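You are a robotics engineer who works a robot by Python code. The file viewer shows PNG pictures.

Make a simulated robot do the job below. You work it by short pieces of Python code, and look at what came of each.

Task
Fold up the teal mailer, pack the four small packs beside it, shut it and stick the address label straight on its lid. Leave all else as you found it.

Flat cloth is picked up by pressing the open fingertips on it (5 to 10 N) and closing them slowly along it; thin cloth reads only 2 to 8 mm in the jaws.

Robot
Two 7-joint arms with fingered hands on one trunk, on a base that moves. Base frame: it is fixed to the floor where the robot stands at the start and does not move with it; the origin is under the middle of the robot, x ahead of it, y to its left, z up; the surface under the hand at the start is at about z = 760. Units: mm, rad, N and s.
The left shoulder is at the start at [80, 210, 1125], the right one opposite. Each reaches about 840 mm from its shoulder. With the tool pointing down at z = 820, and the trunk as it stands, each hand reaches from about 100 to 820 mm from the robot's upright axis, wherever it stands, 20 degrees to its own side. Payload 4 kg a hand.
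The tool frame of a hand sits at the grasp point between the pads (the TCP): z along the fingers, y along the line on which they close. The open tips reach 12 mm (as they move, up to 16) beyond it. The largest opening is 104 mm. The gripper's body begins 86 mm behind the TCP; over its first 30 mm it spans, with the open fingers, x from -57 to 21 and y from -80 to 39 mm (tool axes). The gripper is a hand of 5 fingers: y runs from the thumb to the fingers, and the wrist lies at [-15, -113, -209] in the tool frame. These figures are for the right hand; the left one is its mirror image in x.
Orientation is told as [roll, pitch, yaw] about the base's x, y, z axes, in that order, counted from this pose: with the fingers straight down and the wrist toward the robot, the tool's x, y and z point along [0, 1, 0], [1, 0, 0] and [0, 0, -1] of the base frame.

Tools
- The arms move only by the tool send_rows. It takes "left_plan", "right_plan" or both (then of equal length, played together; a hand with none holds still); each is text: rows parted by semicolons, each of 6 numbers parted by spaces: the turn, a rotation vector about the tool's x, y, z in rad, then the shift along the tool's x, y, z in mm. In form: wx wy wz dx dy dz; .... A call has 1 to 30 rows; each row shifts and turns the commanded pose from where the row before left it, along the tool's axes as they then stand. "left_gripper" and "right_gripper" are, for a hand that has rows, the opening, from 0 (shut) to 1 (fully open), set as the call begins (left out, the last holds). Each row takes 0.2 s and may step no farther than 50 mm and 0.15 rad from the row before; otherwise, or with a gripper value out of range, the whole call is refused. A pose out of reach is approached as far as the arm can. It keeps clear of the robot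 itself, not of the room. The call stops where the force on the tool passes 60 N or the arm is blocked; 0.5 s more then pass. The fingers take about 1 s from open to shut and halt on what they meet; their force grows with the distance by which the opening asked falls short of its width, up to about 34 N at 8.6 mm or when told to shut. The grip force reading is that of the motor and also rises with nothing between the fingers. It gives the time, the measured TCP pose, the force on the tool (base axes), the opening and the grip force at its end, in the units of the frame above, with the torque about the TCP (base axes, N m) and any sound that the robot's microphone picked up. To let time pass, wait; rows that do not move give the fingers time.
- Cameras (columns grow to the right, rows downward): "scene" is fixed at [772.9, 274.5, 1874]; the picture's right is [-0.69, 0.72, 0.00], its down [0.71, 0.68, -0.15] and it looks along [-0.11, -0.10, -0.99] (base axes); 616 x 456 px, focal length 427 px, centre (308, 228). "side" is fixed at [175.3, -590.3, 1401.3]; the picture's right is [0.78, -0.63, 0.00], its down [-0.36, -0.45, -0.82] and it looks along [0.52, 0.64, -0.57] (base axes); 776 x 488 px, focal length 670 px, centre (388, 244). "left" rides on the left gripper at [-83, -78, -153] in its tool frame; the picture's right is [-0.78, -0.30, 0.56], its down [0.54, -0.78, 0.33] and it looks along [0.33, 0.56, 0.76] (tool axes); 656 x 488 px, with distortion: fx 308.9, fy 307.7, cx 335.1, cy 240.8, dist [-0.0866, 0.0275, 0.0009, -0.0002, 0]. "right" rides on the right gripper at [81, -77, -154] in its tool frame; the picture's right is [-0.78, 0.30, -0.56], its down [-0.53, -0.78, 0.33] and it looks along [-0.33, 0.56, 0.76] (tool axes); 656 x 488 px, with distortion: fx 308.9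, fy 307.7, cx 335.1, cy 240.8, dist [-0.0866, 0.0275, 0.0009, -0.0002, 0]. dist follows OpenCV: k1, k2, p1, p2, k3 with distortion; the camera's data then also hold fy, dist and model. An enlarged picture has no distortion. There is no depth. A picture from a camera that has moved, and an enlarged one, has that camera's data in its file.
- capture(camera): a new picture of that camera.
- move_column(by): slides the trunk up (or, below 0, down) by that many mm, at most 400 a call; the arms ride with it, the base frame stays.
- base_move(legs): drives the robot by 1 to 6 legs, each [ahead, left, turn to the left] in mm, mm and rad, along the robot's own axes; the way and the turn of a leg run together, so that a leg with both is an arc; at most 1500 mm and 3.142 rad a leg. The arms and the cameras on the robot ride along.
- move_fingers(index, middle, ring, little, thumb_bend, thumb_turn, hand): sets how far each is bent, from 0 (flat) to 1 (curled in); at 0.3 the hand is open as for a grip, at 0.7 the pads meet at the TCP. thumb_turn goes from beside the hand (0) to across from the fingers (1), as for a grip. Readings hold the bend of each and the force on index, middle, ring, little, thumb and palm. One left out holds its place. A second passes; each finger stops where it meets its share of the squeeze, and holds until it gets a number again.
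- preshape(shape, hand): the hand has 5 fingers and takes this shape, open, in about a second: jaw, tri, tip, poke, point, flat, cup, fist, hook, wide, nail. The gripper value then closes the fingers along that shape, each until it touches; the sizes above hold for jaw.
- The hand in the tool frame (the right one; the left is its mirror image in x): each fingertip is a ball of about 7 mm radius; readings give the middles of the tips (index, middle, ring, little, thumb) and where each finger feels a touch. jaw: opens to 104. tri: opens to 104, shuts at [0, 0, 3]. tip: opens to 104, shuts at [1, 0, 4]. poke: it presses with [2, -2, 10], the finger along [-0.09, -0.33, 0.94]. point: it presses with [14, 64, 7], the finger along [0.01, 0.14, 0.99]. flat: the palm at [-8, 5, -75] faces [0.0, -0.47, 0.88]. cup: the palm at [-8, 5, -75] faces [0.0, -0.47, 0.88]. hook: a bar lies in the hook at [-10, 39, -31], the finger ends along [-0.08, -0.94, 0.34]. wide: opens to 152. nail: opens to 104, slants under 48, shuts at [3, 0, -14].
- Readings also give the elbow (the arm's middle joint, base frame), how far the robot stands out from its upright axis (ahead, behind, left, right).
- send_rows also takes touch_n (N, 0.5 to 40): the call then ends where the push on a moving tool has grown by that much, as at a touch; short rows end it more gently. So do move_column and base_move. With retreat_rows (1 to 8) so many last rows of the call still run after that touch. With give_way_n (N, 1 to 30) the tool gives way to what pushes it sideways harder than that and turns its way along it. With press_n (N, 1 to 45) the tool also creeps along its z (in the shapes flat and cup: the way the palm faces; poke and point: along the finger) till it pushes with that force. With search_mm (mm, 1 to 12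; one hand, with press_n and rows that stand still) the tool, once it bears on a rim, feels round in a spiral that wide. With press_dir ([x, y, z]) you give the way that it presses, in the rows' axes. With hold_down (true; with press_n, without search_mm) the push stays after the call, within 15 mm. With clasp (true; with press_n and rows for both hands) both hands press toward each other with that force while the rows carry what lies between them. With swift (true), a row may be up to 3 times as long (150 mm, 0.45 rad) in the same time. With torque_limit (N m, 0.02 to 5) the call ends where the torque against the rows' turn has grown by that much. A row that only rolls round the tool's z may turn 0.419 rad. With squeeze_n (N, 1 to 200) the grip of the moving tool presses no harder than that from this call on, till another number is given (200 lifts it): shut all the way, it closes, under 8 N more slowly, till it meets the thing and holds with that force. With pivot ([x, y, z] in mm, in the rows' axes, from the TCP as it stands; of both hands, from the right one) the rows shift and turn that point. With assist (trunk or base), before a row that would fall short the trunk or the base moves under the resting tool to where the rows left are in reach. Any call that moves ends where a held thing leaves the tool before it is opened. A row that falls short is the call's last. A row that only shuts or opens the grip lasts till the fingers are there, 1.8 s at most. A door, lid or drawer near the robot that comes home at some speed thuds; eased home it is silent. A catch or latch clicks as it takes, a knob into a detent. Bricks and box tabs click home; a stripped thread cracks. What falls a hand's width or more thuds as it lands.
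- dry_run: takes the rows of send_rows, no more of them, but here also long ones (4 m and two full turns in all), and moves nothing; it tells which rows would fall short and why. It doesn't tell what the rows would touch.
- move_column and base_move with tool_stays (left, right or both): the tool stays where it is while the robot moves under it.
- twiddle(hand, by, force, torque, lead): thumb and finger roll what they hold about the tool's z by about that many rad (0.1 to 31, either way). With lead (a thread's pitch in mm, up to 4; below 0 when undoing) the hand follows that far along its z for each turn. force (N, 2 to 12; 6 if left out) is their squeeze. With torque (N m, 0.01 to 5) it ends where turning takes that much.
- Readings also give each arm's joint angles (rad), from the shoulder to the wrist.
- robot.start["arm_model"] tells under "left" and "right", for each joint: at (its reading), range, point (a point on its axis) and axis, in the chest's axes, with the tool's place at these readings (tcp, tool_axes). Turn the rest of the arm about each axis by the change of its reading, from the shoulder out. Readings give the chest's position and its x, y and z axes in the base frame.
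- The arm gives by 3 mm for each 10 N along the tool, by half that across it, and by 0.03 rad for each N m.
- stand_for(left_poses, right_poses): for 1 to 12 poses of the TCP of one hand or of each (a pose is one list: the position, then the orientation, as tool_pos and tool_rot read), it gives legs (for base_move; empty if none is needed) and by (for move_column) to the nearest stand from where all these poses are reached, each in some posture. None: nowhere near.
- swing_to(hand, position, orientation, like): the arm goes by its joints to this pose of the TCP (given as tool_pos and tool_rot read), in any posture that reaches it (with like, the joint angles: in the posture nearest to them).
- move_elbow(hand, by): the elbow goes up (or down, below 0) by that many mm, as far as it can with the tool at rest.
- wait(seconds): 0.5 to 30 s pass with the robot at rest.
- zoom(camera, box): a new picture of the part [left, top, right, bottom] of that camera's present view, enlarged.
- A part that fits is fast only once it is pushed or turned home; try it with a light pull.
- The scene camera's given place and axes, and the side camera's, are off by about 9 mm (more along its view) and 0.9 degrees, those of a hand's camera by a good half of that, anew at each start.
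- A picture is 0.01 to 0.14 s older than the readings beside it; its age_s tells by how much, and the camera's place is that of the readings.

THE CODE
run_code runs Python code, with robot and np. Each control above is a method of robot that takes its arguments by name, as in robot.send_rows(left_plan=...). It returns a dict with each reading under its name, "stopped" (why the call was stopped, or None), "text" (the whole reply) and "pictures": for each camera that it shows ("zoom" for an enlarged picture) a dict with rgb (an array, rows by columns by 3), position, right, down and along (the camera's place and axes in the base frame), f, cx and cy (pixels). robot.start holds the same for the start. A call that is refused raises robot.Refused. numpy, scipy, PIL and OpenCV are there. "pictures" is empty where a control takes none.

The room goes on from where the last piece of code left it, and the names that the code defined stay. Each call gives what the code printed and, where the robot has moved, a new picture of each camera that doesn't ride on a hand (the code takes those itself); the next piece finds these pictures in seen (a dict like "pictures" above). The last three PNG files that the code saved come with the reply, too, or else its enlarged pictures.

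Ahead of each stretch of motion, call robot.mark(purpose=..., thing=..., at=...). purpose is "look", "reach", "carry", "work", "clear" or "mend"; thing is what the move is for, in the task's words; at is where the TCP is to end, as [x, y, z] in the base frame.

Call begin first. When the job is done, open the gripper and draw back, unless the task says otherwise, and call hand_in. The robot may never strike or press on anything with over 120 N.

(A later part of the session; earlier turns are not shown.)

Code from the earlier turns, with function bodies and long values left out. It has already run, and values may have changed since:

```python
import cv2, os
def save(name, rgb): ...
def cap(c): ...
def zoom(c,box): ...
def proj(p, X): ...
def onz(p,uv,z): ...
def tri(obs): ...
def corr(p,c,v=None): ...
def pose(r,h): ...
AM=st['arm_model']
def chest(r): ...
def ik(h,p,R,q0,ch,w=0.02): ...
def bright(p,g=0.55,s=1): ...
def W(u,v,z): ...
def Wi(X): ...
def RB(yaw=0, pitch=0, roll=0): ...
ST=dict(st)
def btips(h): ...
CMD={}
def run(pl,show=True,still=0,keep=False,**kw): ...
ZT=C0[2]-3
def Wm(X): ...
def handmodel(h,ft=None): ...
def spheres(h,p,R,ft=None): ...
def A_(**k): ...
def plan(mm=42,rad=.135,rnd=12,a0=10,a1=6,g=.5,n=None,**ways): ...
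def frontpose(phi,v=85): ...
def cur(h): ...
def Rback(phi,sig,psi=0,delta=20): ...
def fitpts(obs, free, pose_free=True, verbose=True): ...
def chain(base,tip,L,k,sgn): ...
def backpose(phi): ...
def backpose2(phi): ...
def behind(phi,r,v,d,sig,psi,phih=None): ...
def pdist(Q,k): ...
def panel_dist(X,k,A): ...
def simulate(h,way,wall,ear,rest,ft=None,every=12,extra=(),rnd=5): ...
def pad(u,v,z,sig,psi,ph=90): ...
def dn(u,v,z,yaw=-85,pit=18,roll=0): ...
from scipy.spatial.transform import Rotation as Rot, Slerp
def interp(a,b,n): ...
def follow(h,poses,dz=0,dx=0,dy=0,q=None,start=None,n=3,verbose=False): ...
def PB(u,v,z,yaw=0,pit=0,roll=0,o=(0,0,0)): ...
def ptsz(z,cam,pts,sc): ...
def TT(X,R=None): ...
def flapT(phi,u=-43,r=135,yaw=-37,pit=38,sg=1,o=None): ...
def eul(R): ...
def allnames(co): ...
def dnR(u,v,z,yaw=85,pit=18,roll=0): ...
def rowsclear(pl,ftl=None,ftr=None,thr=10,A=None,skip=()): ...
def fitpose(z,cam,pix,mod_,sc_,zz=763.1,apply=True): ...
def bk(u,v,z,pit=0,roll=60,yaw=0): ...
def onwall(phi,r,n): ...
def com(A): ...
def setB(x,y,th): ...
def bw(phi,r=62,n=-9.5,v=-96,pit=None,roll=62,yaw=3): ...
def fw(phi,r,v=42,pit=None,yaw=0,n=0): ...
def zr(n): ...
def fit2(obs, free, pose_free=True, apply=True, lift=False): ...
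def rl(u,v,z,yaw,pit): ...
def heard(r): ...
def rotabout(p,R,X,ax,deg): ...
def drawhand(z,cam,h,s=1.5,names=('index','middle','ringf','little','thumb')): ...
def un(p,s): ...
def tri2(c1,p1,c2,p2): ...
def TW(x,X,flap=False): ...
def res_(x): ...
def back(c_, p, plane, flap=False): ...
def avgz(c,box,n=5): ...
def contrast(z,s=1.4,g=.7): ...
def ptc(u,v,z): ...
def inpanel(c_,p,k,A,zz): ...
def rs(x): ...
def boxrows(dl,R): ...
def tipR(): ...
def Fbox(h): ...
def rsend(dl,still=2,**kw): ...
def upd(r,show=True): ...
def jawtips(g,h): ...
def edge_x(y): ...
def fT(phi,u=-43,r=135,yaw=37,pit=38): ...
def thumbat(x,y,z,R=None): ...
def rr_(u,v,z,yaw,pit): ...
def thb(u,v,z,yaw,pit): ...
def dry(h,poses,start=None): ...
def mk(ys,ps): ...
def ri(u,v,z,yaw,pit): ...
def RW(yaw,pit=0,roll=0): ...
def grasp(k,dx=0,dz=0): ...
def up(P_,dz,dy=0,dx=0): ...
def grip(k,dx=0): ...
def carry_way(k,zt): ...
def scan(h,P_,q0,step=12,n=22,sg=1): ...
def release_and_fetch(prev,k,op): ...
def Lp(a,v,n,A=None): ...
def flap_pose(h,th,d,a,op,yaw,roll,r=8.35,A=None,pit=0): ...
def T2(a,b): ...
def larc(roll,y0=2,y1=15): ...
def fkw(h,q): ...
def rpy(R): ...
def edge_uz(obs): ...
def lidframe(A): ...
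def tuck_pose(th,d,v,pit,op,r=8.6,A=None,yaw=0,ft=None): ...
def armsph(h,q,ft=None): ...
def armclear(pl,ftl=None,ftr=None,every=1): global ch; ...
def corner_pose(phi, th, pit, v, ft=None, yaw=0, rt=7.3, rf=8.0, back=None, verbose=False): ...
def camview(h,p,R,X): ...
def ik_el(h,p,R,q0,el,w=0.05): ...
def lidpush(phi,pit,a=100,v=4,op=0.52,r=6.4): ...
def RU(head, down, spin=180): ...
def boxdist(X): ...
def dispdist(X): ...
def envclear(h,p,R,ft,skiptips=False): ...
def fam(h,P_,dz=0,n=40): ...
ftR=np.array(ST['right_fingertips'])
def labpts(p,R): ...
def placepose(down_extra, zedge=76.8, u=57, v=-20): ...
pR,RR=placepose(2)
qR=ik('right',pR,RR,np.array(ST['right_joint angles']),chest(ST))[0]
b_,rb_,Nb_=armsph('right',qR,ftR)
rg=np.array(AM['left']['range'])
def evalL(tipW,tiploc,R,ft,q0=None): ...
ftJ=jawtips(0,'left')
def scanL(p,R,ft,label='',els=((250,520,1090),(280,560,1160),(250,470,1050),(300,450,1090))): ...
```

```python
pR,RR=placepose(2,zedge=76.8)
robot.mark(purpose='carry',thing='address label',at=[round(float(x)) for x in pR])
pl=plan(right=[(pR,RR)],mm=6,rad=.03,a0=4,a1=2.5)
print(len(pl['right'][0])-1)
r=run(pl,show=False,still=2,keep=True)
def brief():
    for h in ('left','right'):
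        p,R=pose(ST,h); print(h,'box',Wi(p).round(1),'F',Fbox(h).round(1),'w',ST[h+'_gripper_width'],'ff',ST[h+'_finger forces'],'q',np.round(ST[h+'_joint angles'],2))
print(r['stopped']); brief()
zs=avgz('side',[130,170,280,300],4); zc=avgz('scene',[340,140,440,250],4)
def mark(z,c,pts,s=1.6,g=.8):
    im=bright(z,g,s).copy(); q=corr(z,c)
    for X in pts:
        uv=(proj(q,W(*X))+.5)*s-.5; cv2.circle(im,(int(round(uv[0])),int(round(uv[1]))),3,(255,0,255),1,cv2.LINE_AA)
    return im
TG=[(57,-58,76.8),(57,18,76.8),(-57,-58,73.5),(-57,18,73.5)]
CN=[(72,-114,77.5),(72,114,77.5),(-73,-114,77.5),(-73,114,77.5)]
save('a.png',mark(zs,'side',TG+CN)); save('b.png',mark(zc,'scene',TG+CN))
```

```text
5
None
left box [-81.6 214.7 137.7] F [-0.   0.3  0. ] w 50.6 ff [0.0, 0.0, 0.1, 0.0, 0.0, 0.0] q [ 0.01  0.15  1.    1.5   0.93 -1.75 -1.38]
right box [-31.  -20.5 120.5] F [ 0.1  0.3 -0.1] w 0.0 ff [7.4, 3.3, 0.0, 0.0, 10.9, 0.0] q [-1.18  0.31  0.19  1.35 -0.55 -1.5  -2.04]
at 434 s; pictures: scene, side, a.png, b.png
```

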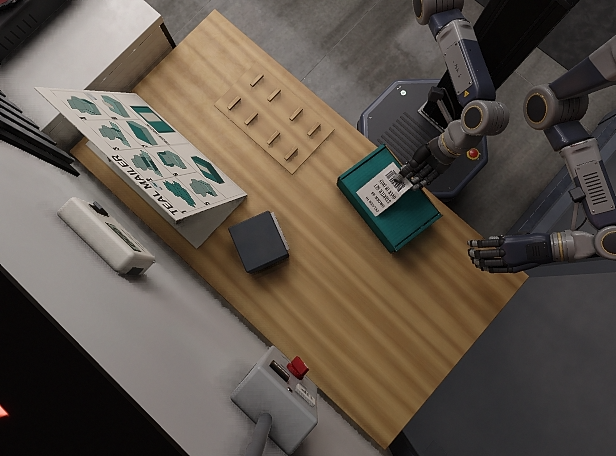

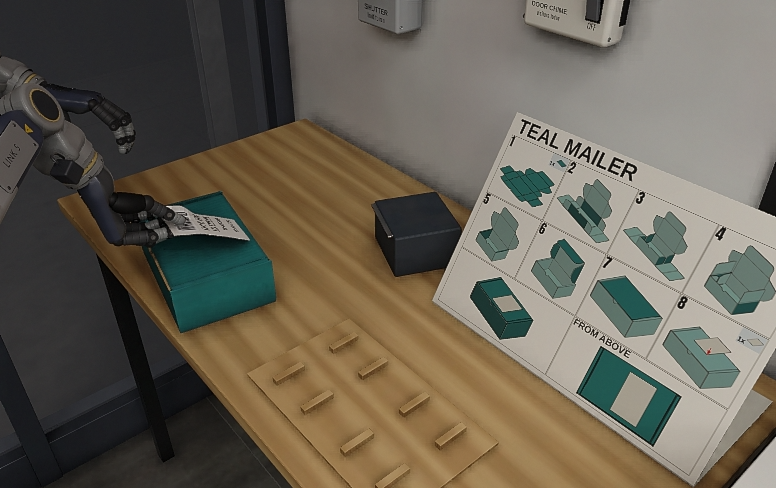

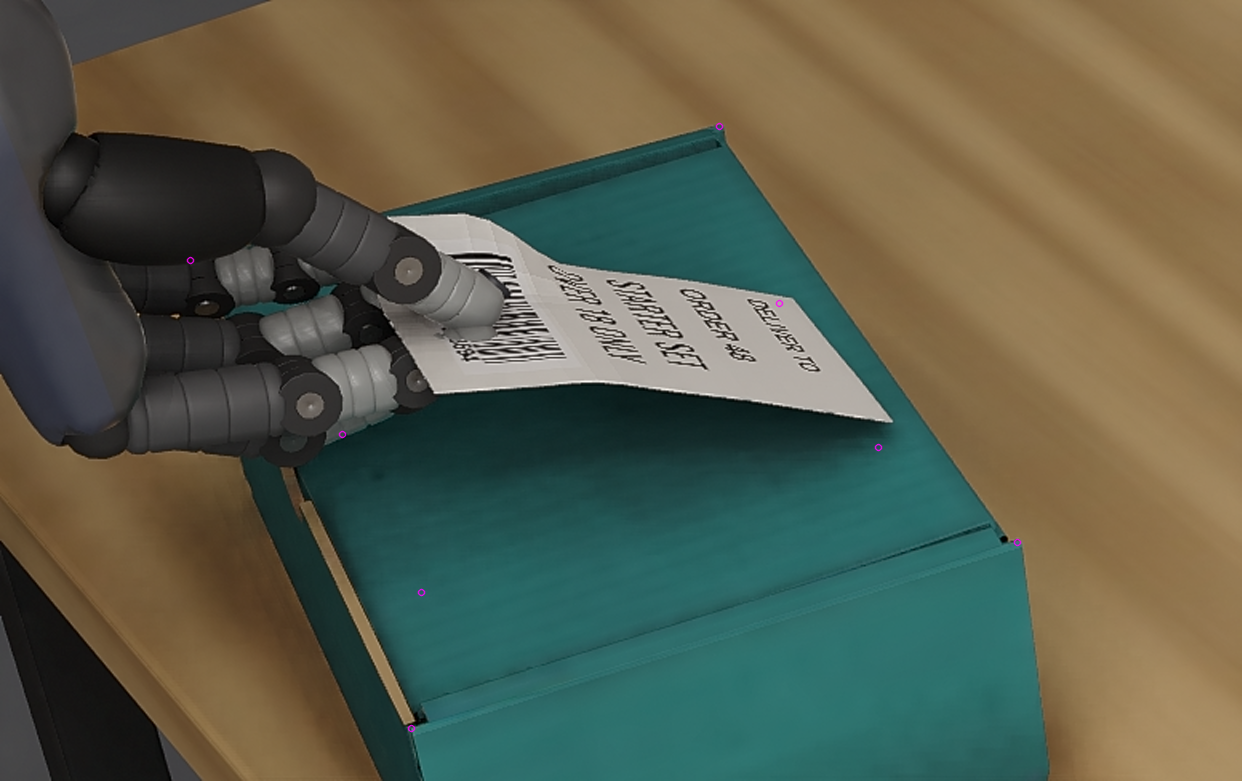

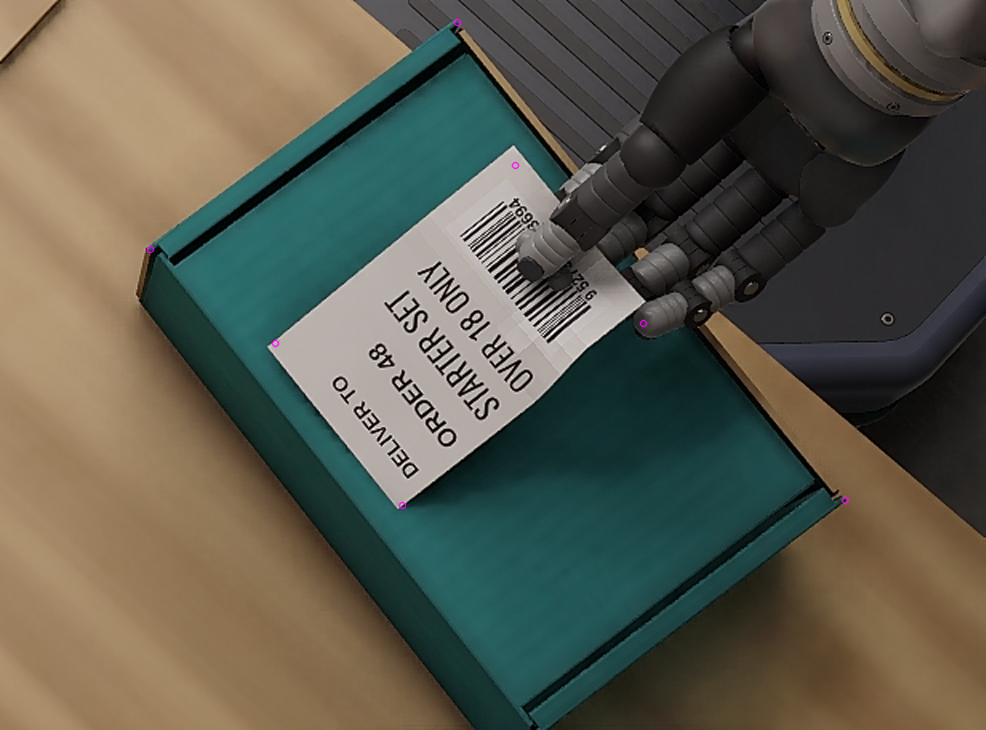

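```python
a_=corr(zs,'side'); c_=corr(zc,'scene')
def T2(ps,pc):
    X,res=tri([(a_,un(ps,1.6)),(c_,un(pc,1.6))]); return Wi(X).round(1),res
for k,ps,pc in (('BR',(892,421),(267,346)),('BL',(794,298),(398,509)),('FR',(435,393),(513,145)),('boxBL',(719,127),(537,733)),('boxBR',(1021,543),(150,248)),('boxFR',(413,728),(458,23))):
    print(k,*T2(ps,pc))
print(Wi(onz(c_,un((647,301),1.6),ZT+125)).round(1))
h_=cap('right'); l_=cap('left')
save('a.png',bright(h_,.7,1.8)); save('b.png',bright(l_,.7,1.8))
z=avgz('side',[190,205,262,252],5); save('c.png',bright(z,.7,1.5))
```

```text
BR [ 61.4 -58.2  83.1] [array([-0.2, -0. ]), array([-0.2,  0. ])]
BL [60.2 18.  77.4] [array([-2.3, -0.2]), array([-1.6,  0.5])]
FR [-43.9 -57.7 126. ] [array([0.6, 0.1]), array([ 0.3, -0.1])]
boxBL [ 71.  112.8  78.1] [array([-1.5, -0.2]), array([-1.1,  0.3])]
boxBR [  72.3 -114.6   77.6] [array([-1.5, -0. ]), array([-0.9,  0.3])]
boxFR [ -73.  -113.6   77.2] [array([-1. , -0.1]), array([-0.5,  0.2])]
[-46.1  15.  125. ]
at 434 s; pictures: a.png, b.png, c.png
```

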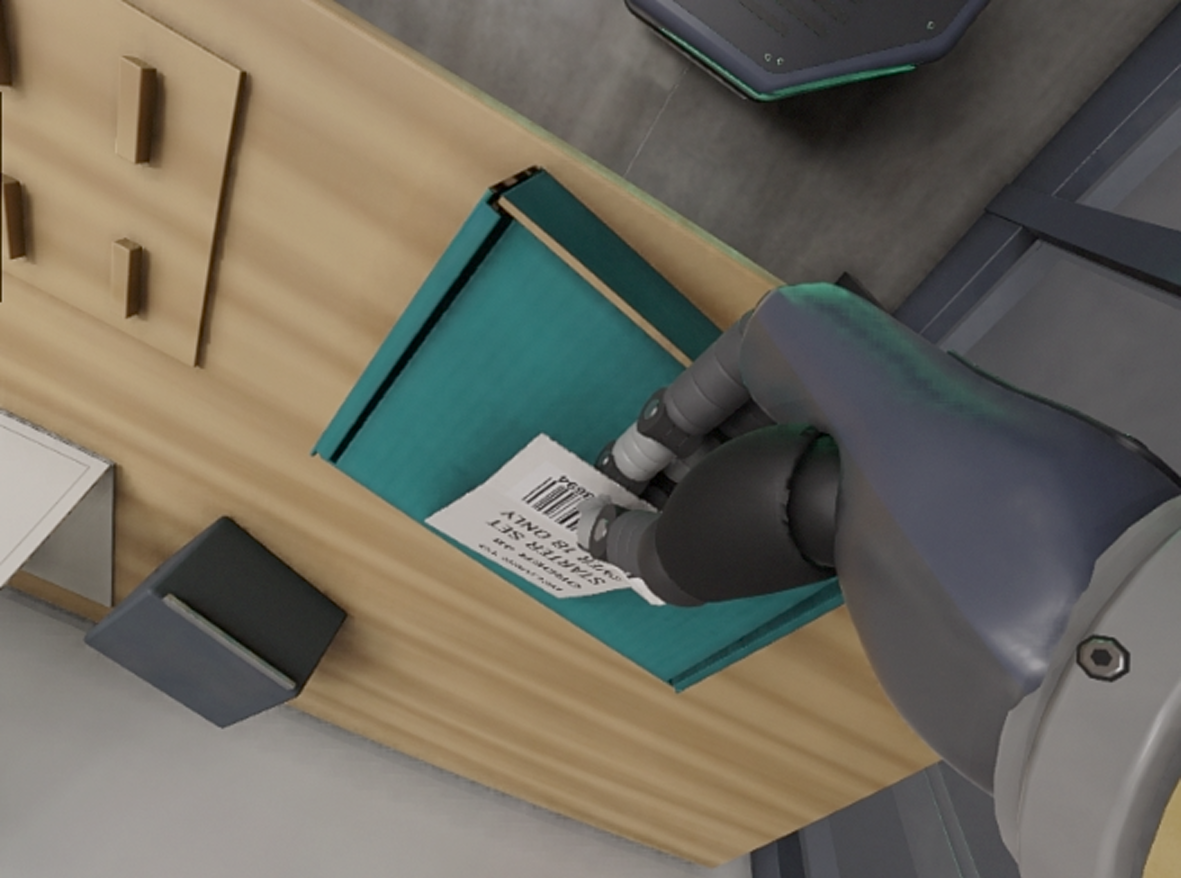

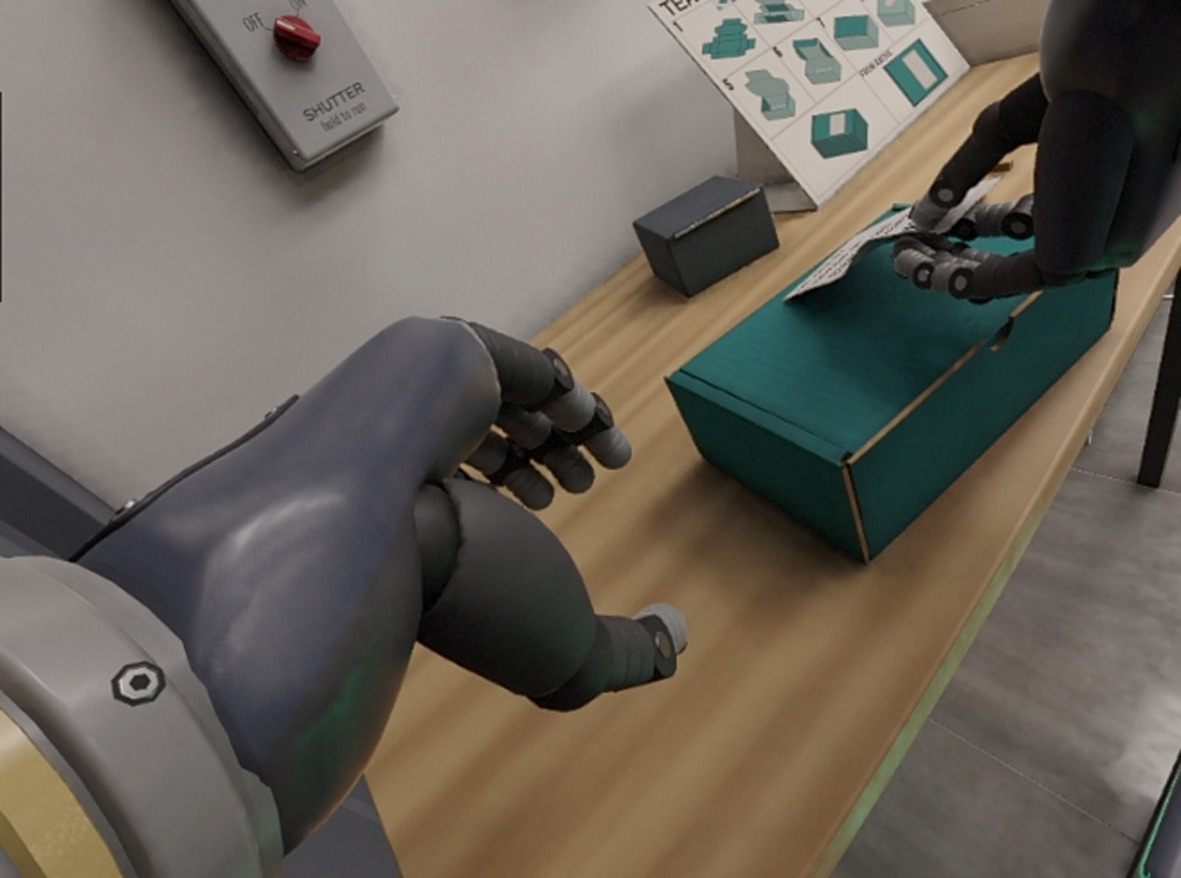

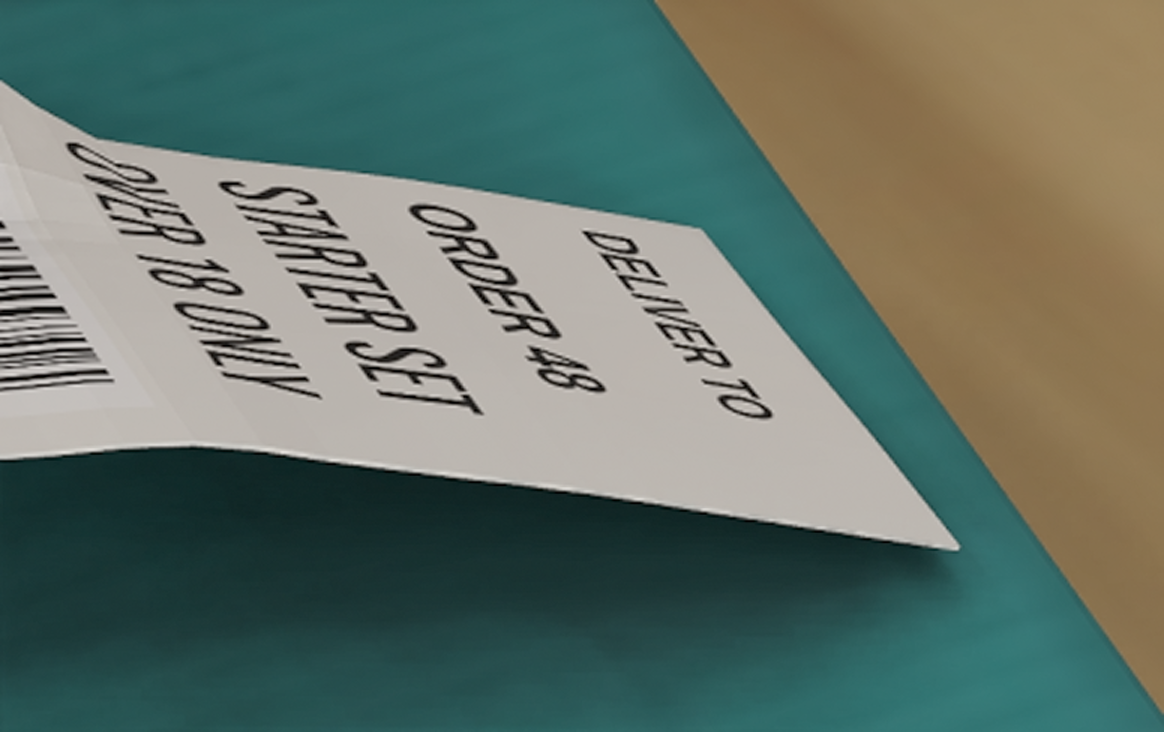

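```python
robot.mark(purpose='reach',thing='address label',at=[round(float(x)) for x in W(45,80,110)])
r=robot.preshape(shape='flat',hand='left'); upd(r,False)
ftF=np.array(ST['left_fingertips']); print(ftF); print(ST['left_finger bends'] if 'left_finger bends' in ST else [k for k in ST if k.startswith('left')])
brief(); print(btips('left'))
```

```text
[[-10.9  93.9 -20.6]
 [ 11.6 103.8 -16.5]
 [ 33.1  94.3 -21.4]
 [ 53.1  72.  -31. ]
 [-46.8  52.7 -45.3]]
['left_tool_pos', 'left_tool_rot', 'left_ft_force', 'left_wrist_torque', 'left_gripper_width', 'left_finger_force', 'left_shape', 'left_bend', 'left_finger forces', 'left_fingertips', 'left_joint angles', 'left_elbow', "left joints allow a turn about the tool's z of", 'left_touch', 'left hand out of reach, approached as far as the arm can', 'left_still pressing with']
left box [-81.6 214.7 137.7] F [ 0.4 -0.3 -0.9] w 95.9 ff [0.1, 0.1, 0.0, 0.0, 0.0, 0.0] q [ 0.01  0.15  1.    1.5   0.93 -1.75 -1.38]
right box [-31.1 -20.5 120.5] F [-0.2 -0.5 -0.1] w 0.0 ff [8.1, 3.7, 0.0, 0.0, 11.8, 0.0] q [-1.18  0.31  0.19  1.35 -0.55 -1.5  -2.04]
[[-10.3 182.4 194.6]
 [  9.1 197.2 189.3]
 [  9.  220.8 184.8]
 [ -4.1 249.  179.9]
 [-67.7 174.  209.7]]
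at 435 s; pictures: scene, side
```

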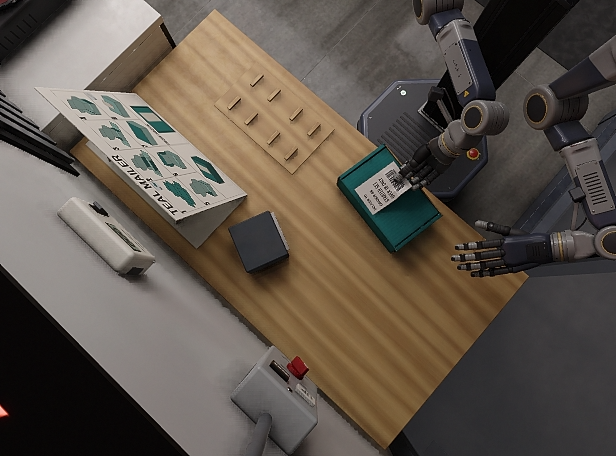

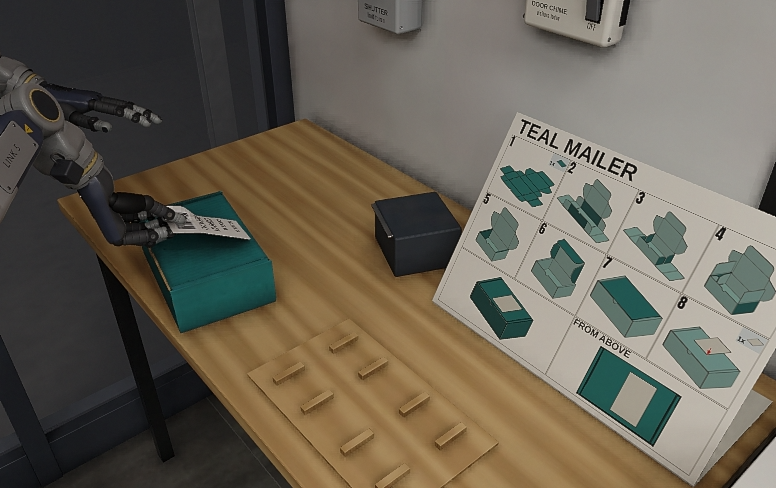

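```python
print(ST['left_bend'])
qR=np.array(ST['right_joint angles']); b_,rb_,Nb_=armsph('right',qR,ftR)
MID=np.array([11.6,101.5,-17.5])   # ball centre of the middle fingertip
def LF(u,v,z,yaw,pit,roll=0):
    R=RB(yaw,pit,roll); return W(u,v,z+7)-R@MID,R
for yaw in (-60,-70,-80,-90):
    for pit in (0,8,15):
        p,R=LF(53,-12,77,yaw,pit)
        print(yaw,pit,evalL(W(53,-12,84),MID,R,ftF))
        scanL(p,R,ftF,'     ',els=((230,470,1050),))
```

```text
[0.03, 0.02, 0.02, 0.07, 0.34, 0.14]
-60 0 ((0, 602, 6, np.float64(0.52)), array([-0.27,  0.23,  0.51,  1.36,  0.53, -1.48, -1.46]), -4, 'thumb', 'ringf_tip')
      0.02 [ 1.01  0.42 -1.25  1.36  0.99 -1.2  -1.15] m6 0.81 -4 thumb ringf_tip [ 157.  491. 1038.] [ 450.  428. 1036.]
-60 8 ((0, 603, 6, np.float64(0.56)), array([-0.24,  0.22,  0.56,  1.27,  0.68, -1.45, -1.6 ]), 1, 'thumb', 'ringf_tip')
      0.02 [ 1.09  0.41 -1.29  1.27  1.17 -1.12 -1.35] m1 0.78 1 thumb ringf_tip [ 146.  491. 1036.] [ 442.  451. 1004.]
-60 15 ((0, 605, 6, np.float64(0.57)), array([-0.2 ,  0.22,  0.6 ,  1.17,  0.79, -1.44, -1.73]), 7, 'thumb_tip', 'ringf')
      0.02 [ 1.11  0.4  -1.3   1.17  1.35 -1.08 -1.53] m1 0.75 7 thumb_tip ringf [ 142.  490. 1036.] [435. 467. 974.]
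-70 0 ((0, 605, 6, np.float64(0.43)), array([-0.16,  0.36,  0.45,  1.21,  0.49, -1.58, -1.64]), 1, 'thumb_tip', 'ringf_tip')
      0.01 [ 0.76  0.47 -0.97  1.21  1.01 -1.33 -1.37] m6 0.68 1 thumb_tip ringf_tip [ 189.  480. 1041.] [ 486.  437. 1036.]
-70 8 ((0, 607, 6, np.float64(0.44)), array([-0.11,  0.36,  0.49,  1.1 ,  0.61, -1.57, -1.77]), 6, 'thumb_tip', 'ringf_tip')
      0.01 [ 0.79  0.45 -0.94  1.1   1.17 -1.29 -1.54] m6 0.72 6 thumb_tip ringf_tip [ 184.  479. 1039.] [ 482.  462. 1004.]
-70 15 ((0, 608, 6, np.float64(0.45)), array([-0.06,  0.38,  0.52,  0.98,  0.69, -1.56, -1.88]), 11, 'thumb_tip', 'ringf_tip')
      0.01 [ 0.78  0.45 -0.91  0.98  1.32 -1.28 -1.7 ] m6 0.73 11 thumb_tip ringf_tip [ 185.  478. 1039.] [478. 479. 974.]
-80 0 ((0, 608, 6, np.float64(0.37)), array([-0.07,  0.48,  0.36,  1.04,  0.47, -1.64, -1.8 ]), 0, 'elbow', 'wrist')
      0.0 [ 0.56  0.55 -0.76  1.04  1.02 -1.43 -1.56] m6 0.58 12 thumb_tip ringf_tip [ 224.  471. 1051.] [ 523.  441. 1036.]
-80 8 ((0, 609, 6, np.float64(0.38)), array([-0.01,  0.51,  0.39,  0.9 ,  0.56, -1.63, -1.91]), 1, 'elbow', 'wrist')
      0.0 [ 0.56  0.55 -0.71  0.9   1.16 -1.41 -1.72] m6 0.60 17 thumb_tip ringf_tip [ 226.  470. 1051.] [ 523.  465. 1004.]
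-80 15 ((0, 611, 6, np.float64(0.38)), array([ 0.05,  0.54,  0.42,  0.75,  0.62, -1.62, -2.02]), 2, 'elbow', 'wrist')
      0.0 [ 0.53  0.57 -0.66  0.75  1.28 -1.41 -1.87] m6 0.59 21 thumb_tip ringf_tip [ 233.  469. 1054.] [522. 483. 974.]
-90 0 ((0, 610, 6, np.float64(0.34)), array([-0.  ,  0.61,  0.27,  0.83,  0.45, -1.67, -1.94]), -11, 'elbow', 'wrist')
      0.01 [ 0.41  0.66 -0.63  0.84  1.02 -1.5  -1.76] m6 0.50 25 thumb_tip ringf_tip [ 262.  460. 1067.] [ 560.  437. 1036.]
-90 8 ((0, 612, 6, np.float64(0.36)), array([ 0.06,  0.66,  0.3 ,  0.65,  0.52, -1.65, -2.05]), -4, 'elbow', 'wrist')
      0.01 [ 0.39  0.69 -0.57  0.66  1.14 -1.5  -1.91] m6 0.51 29 thumb_tip ringf_tip [ 271.  459. 1072.] [ 564.  462. 1004.]
-90 15 ((0, 613, 6, np.float64(0.39)), array([ 0.13,  0.74,  0.32,  0.43,  0.57, -1.62, -2.16]), 8, 'elbow', 'wrist')
      0.03 [ 0.34  0.75 -0.52  0.44  1.25 -1.5  -2.07] m4 0.40 33 thumb_tip ringf_tip [ 286.  456. 1082.] [566. 479. 974.]
at 435 s; pictures: none, as the robot has not moved
```

```python
def swingcheck(h,q1,ft,other,n=12,extra=None):
    q0=np.array(ST[h+'_joint angles'])
    for t in np.linspace(0,1,n):
        q=q0+(q1-q0)*t; p,R,pts=fkw(h,q); a,ra,Na=armsph(h,q,ft)
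        D=np.linalg.norm(a[:,None]-other[0][None],axis=2)-ra[:,None]-other[1][None]; j,k=np.unravel_index(D.argmin(),D.shape)
        e=''
        if extra is not None:
            d2=np.linalg.norm(a[:,None]-extra[None],axis=2).min(1)-ra; e='label %d %s'%(d2.min(),Na[d2.argmin()])
        print('%.2f'%t,'tip',Wi(p+R@MID).round(),'wr y',pts[5][1].round(),'el',pts[3].round(),'arm %d %s-%s'%(D[j,k],Na[j],other[2][k]),envclear(h,p,R,ft)['box'],e)
# label surface as points
Ls=[]
for s_ in np.linspace(0,1,9):
    prof=np.array([[-44,126],[-6,116],[61,83]])*(1-s_)+np.array([[-46,125],[-10,112],[60,77.4]])*s_
    for a,b in zip(prof[:-1],prof[1:]):
        for t in np.linspace(0,1,10): x=a+(b-a)*t; Ls.append(W(x[0],-58+76*s_,x[1]))
Ls=np.array(Ls)
pH,RH=LF(55,-14,77+28,-88,7)
qH,e=ik_el('left',pH,RH,np.array(ST['left_joint angles']),(265,470,1085),w=.2); print(qH.round(2),e)
swingcheck('left',qH,ftF,(b_,rb_,Nb_),extra=Ls)
pA,RA=LF(55,-14,77,-88,7)
X,rr,N=spheres('left',pA,RA,ftF); d2=np.linalg.norm(X[:,None]-Ls[None],axis=2).min(1)-rr
print({N[i]:round(d2[i]) for i in np.argsort(-d2) if d2[i]<20}); print(Wi(pA+ftF@RA.T).round(1))
for P_ in (LF(33,-52,76,-88,7),LF(-30,-52,74,-88,7),LF(-30,15,74,-88,7)):
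    print(follow('left',[P_],q=qH,start=(pH,RH),n=6))
```

```text
[ 0.49  0.68 -0.73  0.84  1.21 -1.51 -1.76] 0.0031076577649190645
0.00 tip [  5. 196. 191.] wr y 620.0 el [ 144.  365. 1016.] arm 70 elbow-wrist (128, 'index_tip') label 170 thumb_tip
0.09 tip [ 35. 161. 203.] wr y 603.0 el [ 157.  369. 1017.] arm 61 elbow-wrist (125, 'middle_tip') label 150 thumb_tip
0.18 tip [ 59. 126. 213.] wr y 585.0 el [ 169.  375. 1019.] arm 54 elbow-wrist (128, 'middle_tip') label 136 thumb_tip
0.27 tip [ 77.  92. 221.] wr y 566.0 el [ 181.  382. 1022.] arm 48 elbow-wrist (131, 'little_tip') label 127 thumb_tip
0.36 tip [ 90.  61. 226.] wr y 545.0 el [ 193.  390. 1025.] arm 45 elbow-wrist (128, 'thenar') label 121 thumb_tip
0.45 tip [ 97.  32. 225.] wr y 525.0 el [ 205.  400. 1029.] arm 44 elbow-wrist (122, 'thenar') label 115 thumb_tip
0.55 tip [ 99.   7. 219.] wr y 506.0 el [ 216.  410. 1034.] arm 45 elbow-wrist (117, 'thenar') label 107 thumb_tip
0.64 tip [ 97. -12. 208.] wr y 488.0 el [ 226.  422. 1040.] arm 49 elbow-wrist (110, 'thenar') label 97 thumb_tip
0.73 tip [ 92. -25. 191.] wr y 474.0 el [ 236.  435. 1046.] arm 56 elbow-wrist (102, 'thenar') label 82 thumb_tip
0.82 tip [ 82. -30. 168.] wr y 463.0 el [ 245.  448. 1054.] arm 58 thumb_tip-thumb (82, 'index_tip') label 62 thumb_tip
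0.91 tip [ 70. -27. 142.] wr y 458.0 el [ 253.  462. 1062.] arm 40 thumb_tip-ringf_tip (55, 'middle_tip') label 40 thumb_tip
1.00 tip [ 55. -14. 112.] wr y 458.0 el [ 260.  477. 1071.] arm 26 thumb_tip-ringf_tip (25, 'middle_tip') label 11 index_tip
{'thumb': 20, 'middle': -2, 'ringf': 13, 'index': -5, 'ringf_tip': 11, 'thumb_tip': 10, 'index_tip': 1, 'middle_tip': -3}
[[ 32.2  -6.9  86.2]
 [ 55.1 -16.4  83.3]
 [ 76.2  -5.6  87. ]
 [ 95.4  18.4  93.8]
 [ -5.2  35.8 105.6]]
([(0, 479, 6, np.float64(0.6))], array([ 0.52,  0.59, -0.85,  0.91,  1.22, -1.4 , -1.72]))
([(0, 480, 6, np.float64(0.51))], array([ 0.77,  0.37, -0.92,  1.19,  1.07, -1.5 , -1.71]))
([(0, 500, 6, np.float64(0.43))], array([ 0.86,  0.47, -0.92,  1.08,  1.13, -1.57, -1.83]))
at 435 s; pictures: none, as the robot has not moved
```

```python
pH,RH=LF(55,-13,77+26,-88,7)
qH,e=ik_el('left',pH,RH,np.array(ST['left_joint angles']),(265,470,1085),w=.2)
robot.mark(purpose='reach',thing='address label',at=[round(float(x)) for x in pH])
r=robot.swing_to(hand='left',position=list(map(float,pH)),orientation=list(map(float,rpy(RH))),like=list(map(float,qH))); CMD.pop('left',None); upd(r,False)
print(r['stopped']); brief(); print(btips('left')); print(ST['left_elbow'], np.degrees(Rot.from_matrix(RH.T@pose(ST,'left')[1]).magnitude()).round(2))
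zs=avgz('side',[130,170,280,300],3); zc=avgz('scene',[340,140,440,250],3); l_=cap('left')
save('a.png',mark(zs,'side',TG+CN)); save('b.png',mark(zc,'scene',TG+CN)); save('c.png',bright(l_,.7,1.8))
```

```text
None
left box [42.2 84.9 81.1] F [-0.9 -0.3  0. ] w 0.0 ff [0.0, 0.1, 0.0, 0.0, 0.0, 0.1] q [ 0.48  0.66 -0.69  0.84  1.18 -1.52 -1.76]
right box [-31.1 -20.5 120.5] F [ 0.1 -0.1  0.3] w 0.0 ff [7.5, 3.7, 0.1, 0.1, 11.2, 0.0] q [-1.18  0.31  0.19  1.36 -0.55 -1.5  -2.04]
[[ 33.8  -5.  112.5]
 [ 55.8 -16.9 114.3]
 [ 78.   -8.2 117.6]
 [ 99.5  17.2 126.6]
 [  3.5  33.  134.7]]
[258.5, 472.4, 1068.1] 0.33
at 438 s; pictures: scene, side, a.png, b.png, c.png
```

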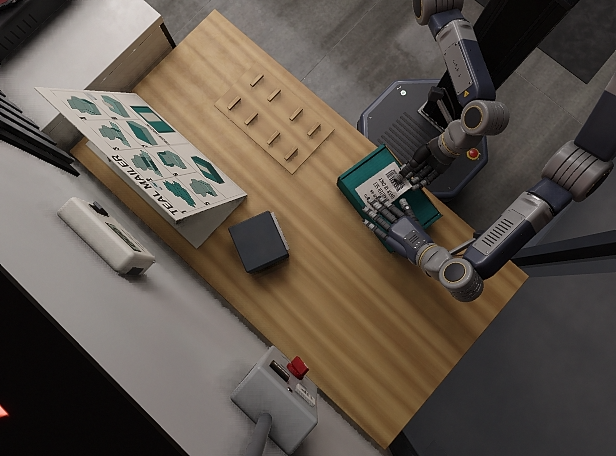

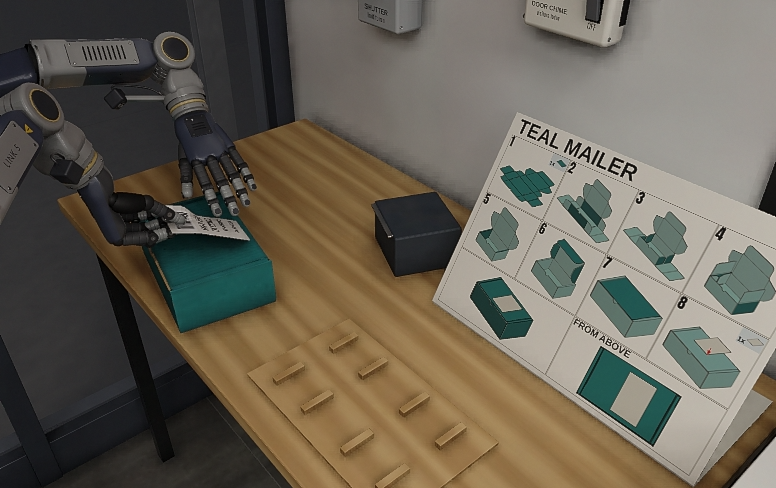

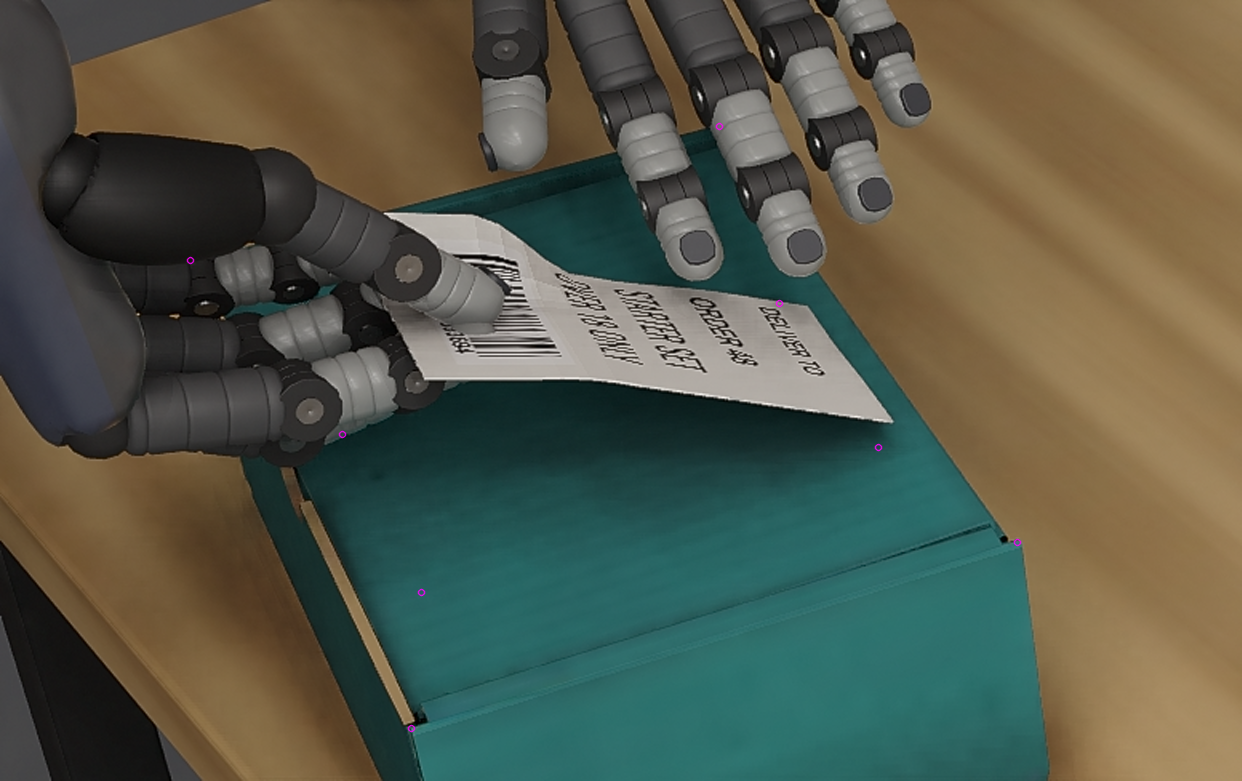

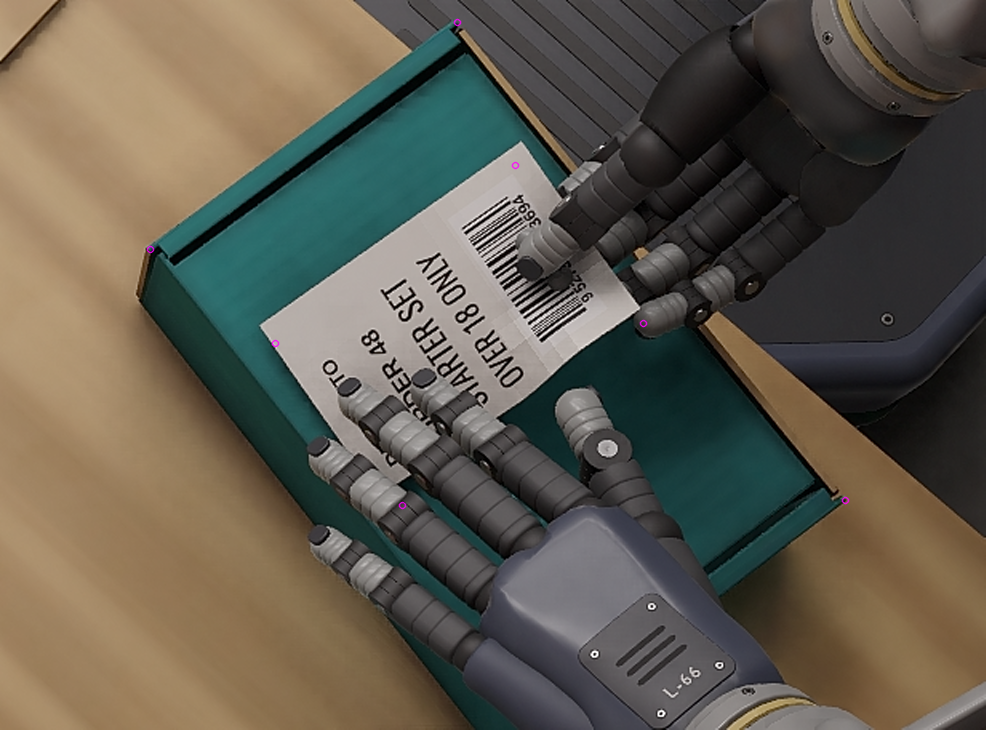

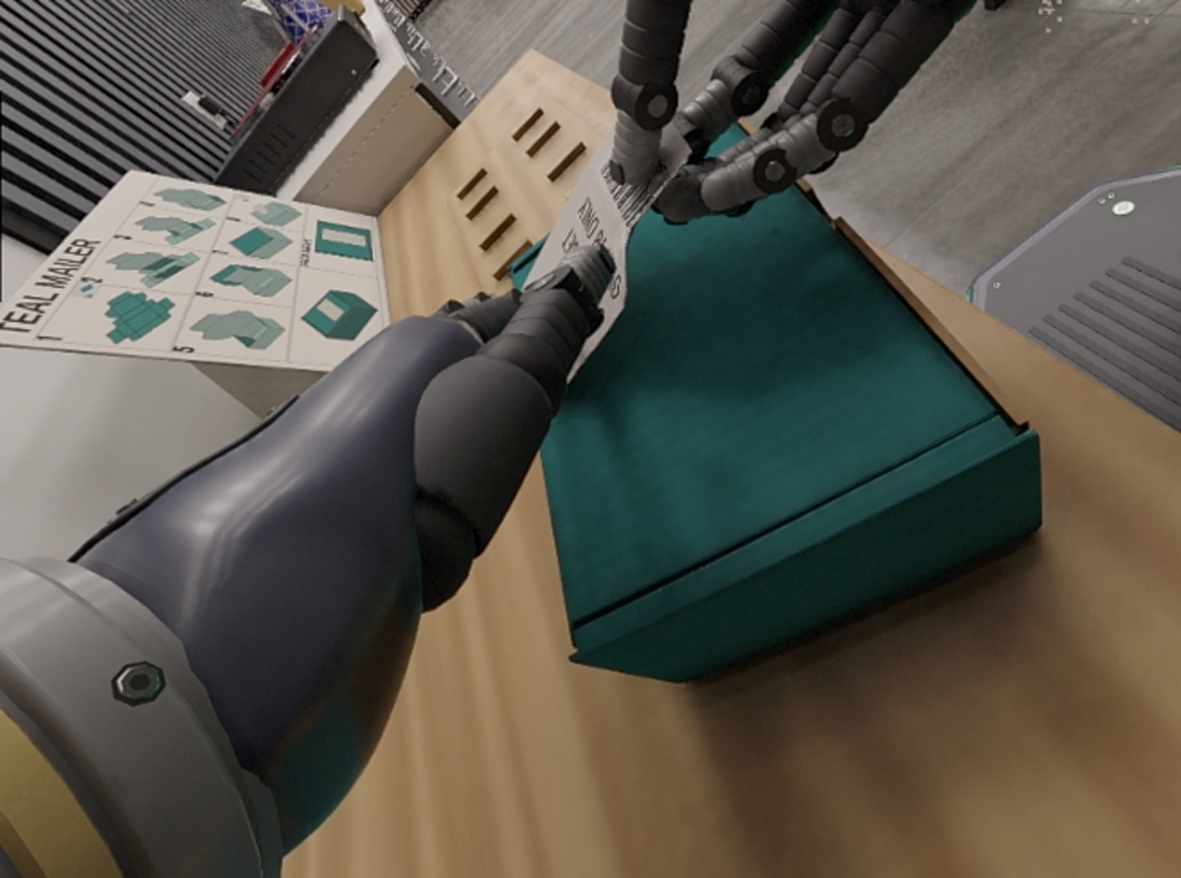

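```python
a_=corr(zs,'side'); c_=corr(zc,'scene')
for k,ps,pc in (('BR',(892,421),(260,325)),('BL',(808,305),(390,487)),('FR',(423,379),(522,142))):
    print(k,*T2(ps,pc))
print('FL',Wi(onz(c_,un((637,305),1.6),ZT+125)).round(1))
print('BL from side only',Wi(onz(a_,un((808,305),1.6),ZT+77.2)).round(1))
print(btips('right'), np.array(ST['left_fingertips']), ST['left_bend'])
z=avgz('scene',[365,160,410,215],5); save('c.png',bright(z,.8,1.6))
h_=avgz('right',[220,220,400,354],3); save('a.png',bright(h_,.7,1.6))
h_=avgz('left',[270,40,450,220],3); save('b.png',bright(h_,.6,1.6))
```

```text
BR [ 59.5 -65.3  88. ] [array([0.1, 0. ]), array([ 0., -0.])]
BL [59.7  9.4 80.4] [array([-6.4, -0.5]), array([-4.3,  1.3])]
FR [-45.8 -56.3 129.6] [array([0.2, 0. ]), array([ 0.1, -0.1])]
FL [-42.4  14.  125. ]
BL from side only [63.2 12.6 77.2]
[[-28.9 -27.1 116.3]
 [-29.2 -10.  113.9]
 [-31.7   7.8 118.2]
 [-43.8  21.3 122.8]
 [-25.7 -19.  124.5]] [[-11.8  92.8 -19.8]
 [  9.8 105.7 -19.9]
 [ 32.3  98.3 -24.2]
 [ 54.8  75.  -36.2]
 [-40.6  56.8 -46.8]] [0.02, 0.0, 0.0, 0.01, 0.32, 0.0]
at 438 s; pictures: c.png, a.png, b.png
```

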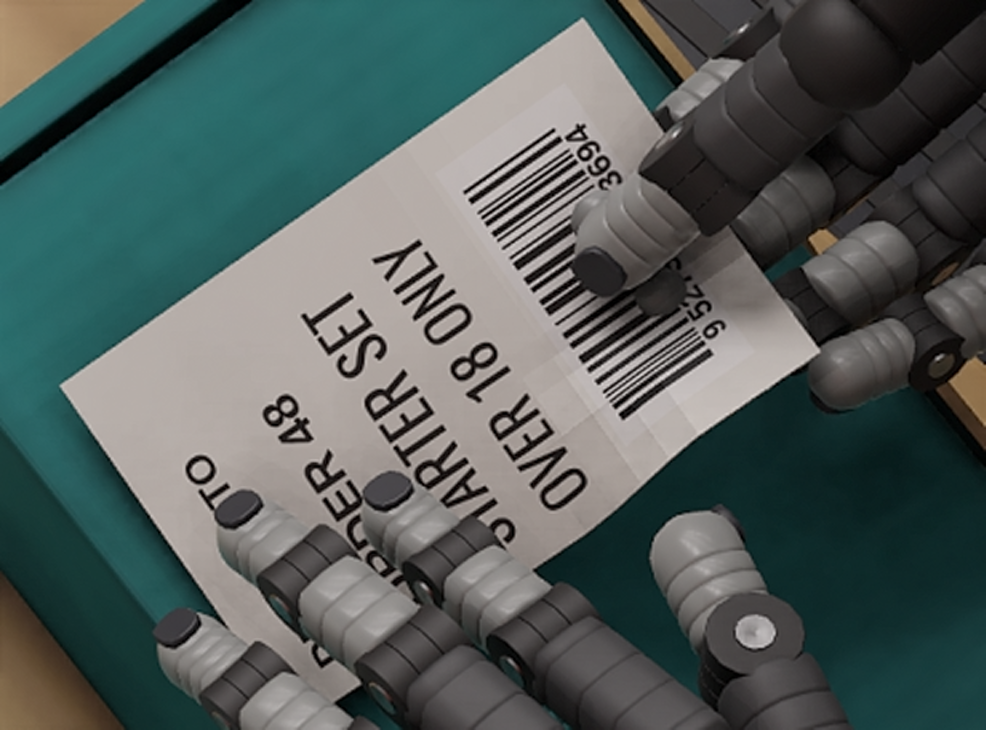

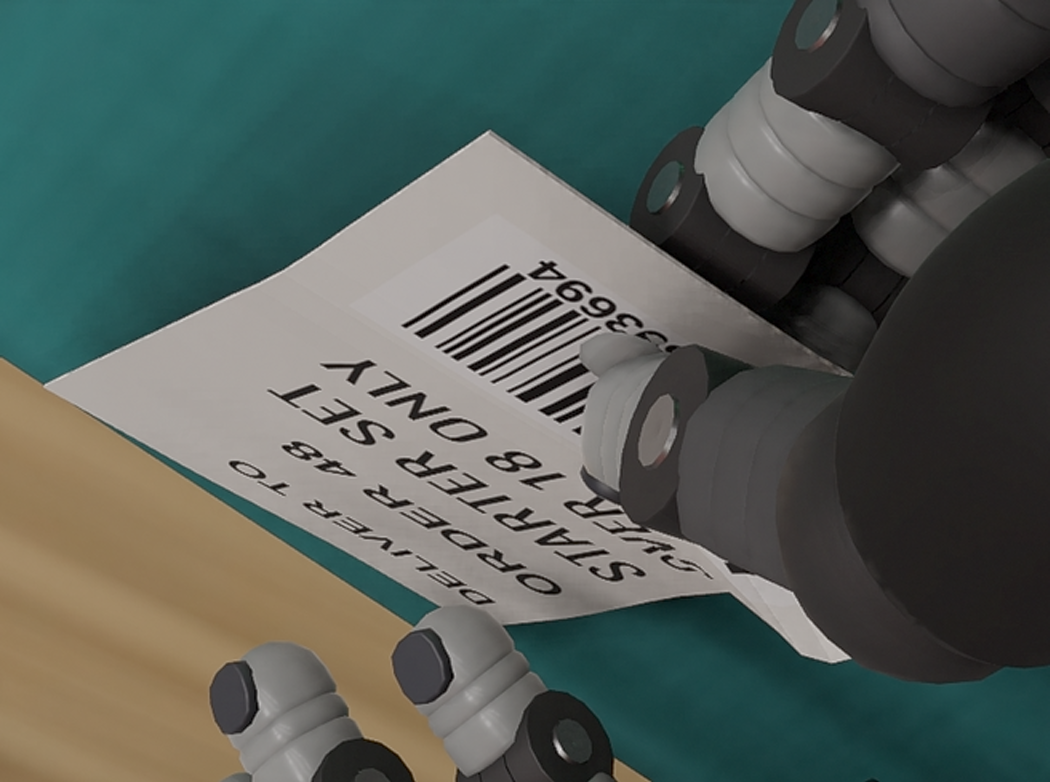

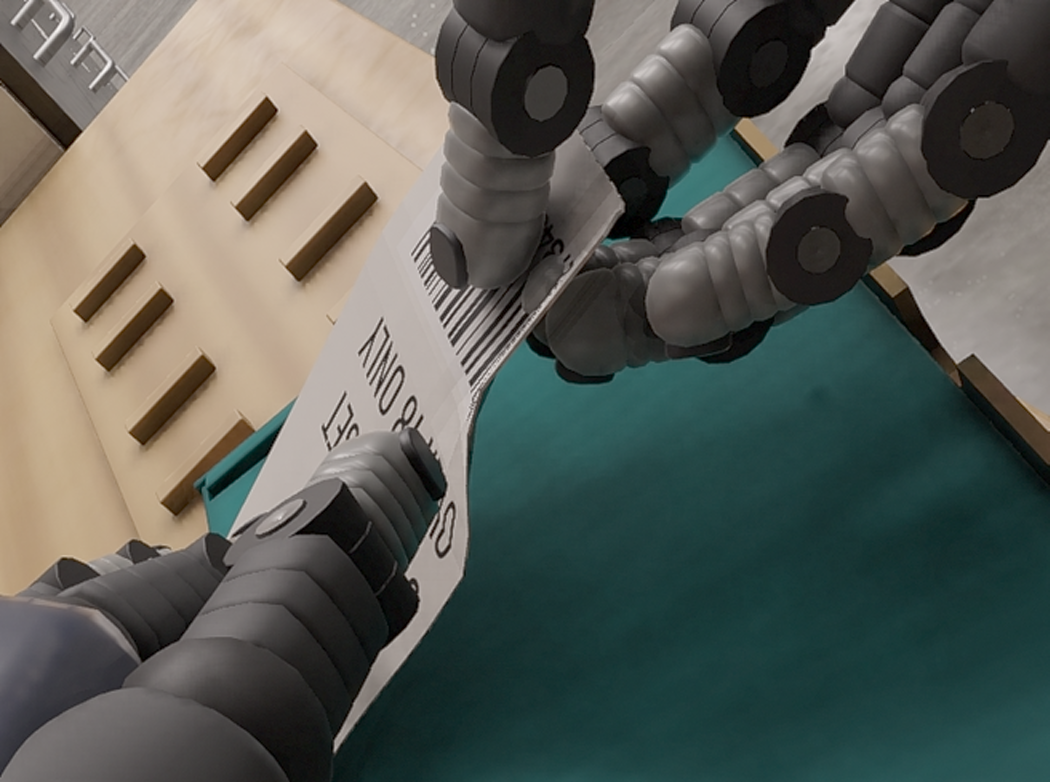

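```python
hr=corr(zoom('right',[220,220,400,354]),'right'); hl=corr(zoom('left',[270,40,450,220]),'left'); cz=corr(z,'scene')
U=lambda p: un(p,1.6)
LC={}
for k,obs in (('BR',[(a_,U((892,421))),(cz,U((60,386))),(hr,U((45,385)))]),
              ('FR',[(a_,U((423,379))),(cz,U((583,18))),(hr,U((490,130)))]),
              ('BL',[(a_,U((808,305))),(hr,U((507,625)))]),
              ('FL',[(cz,U((820,352))),(hl,U((624,208)))])):
    X,res=tri(obs); LC[k]=Wi(X); print(k,LC[k].round(1),res)
print('BL scene',Wi(onz(cz,U((340,703)),ZT+78)).round(1), Wi(onz(cz,U((355,694)),ZT+80)).round(1))
for a,b in (('BR','BL'),('FR','BR'),('FR','FL'),('FL','BL')): 
    d=LC[b]-LC[a]; print(a,b,np.linalg.norm(d).round(1),np.degrees(np.arctan2(d[1],d[0])).round(1))
```

```text
BR [ 59.1 -64.9  86.3] [array([-0.8,  3.3]), array([1.5, 0.5]), array([-3.3,  5.7])]
FR [-46.6 -56.1 128.3] [array([-1.3,  3.3]), array([2.5, 0.2]), array([-6.4,  8.2])]
BL [63.7 17.8 72.1] [array([-1.4,  4.1]), array([-1.5,  7.3])]
FL [-41.2  15.9 136.2] [array([ 6.3, -6.7]), array([-7.3, 11.9])]
BL scene [53.2 11.5 78. ] [50.4 12.  80. ]
BR BL 84.0 86.8
FR BR 114.0 -4.7
FR FL 72.6 85.7
FL BL 123.0 1.1
at 438 s; pictures: 1238_zoom.png, 1239_zoom.png
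```

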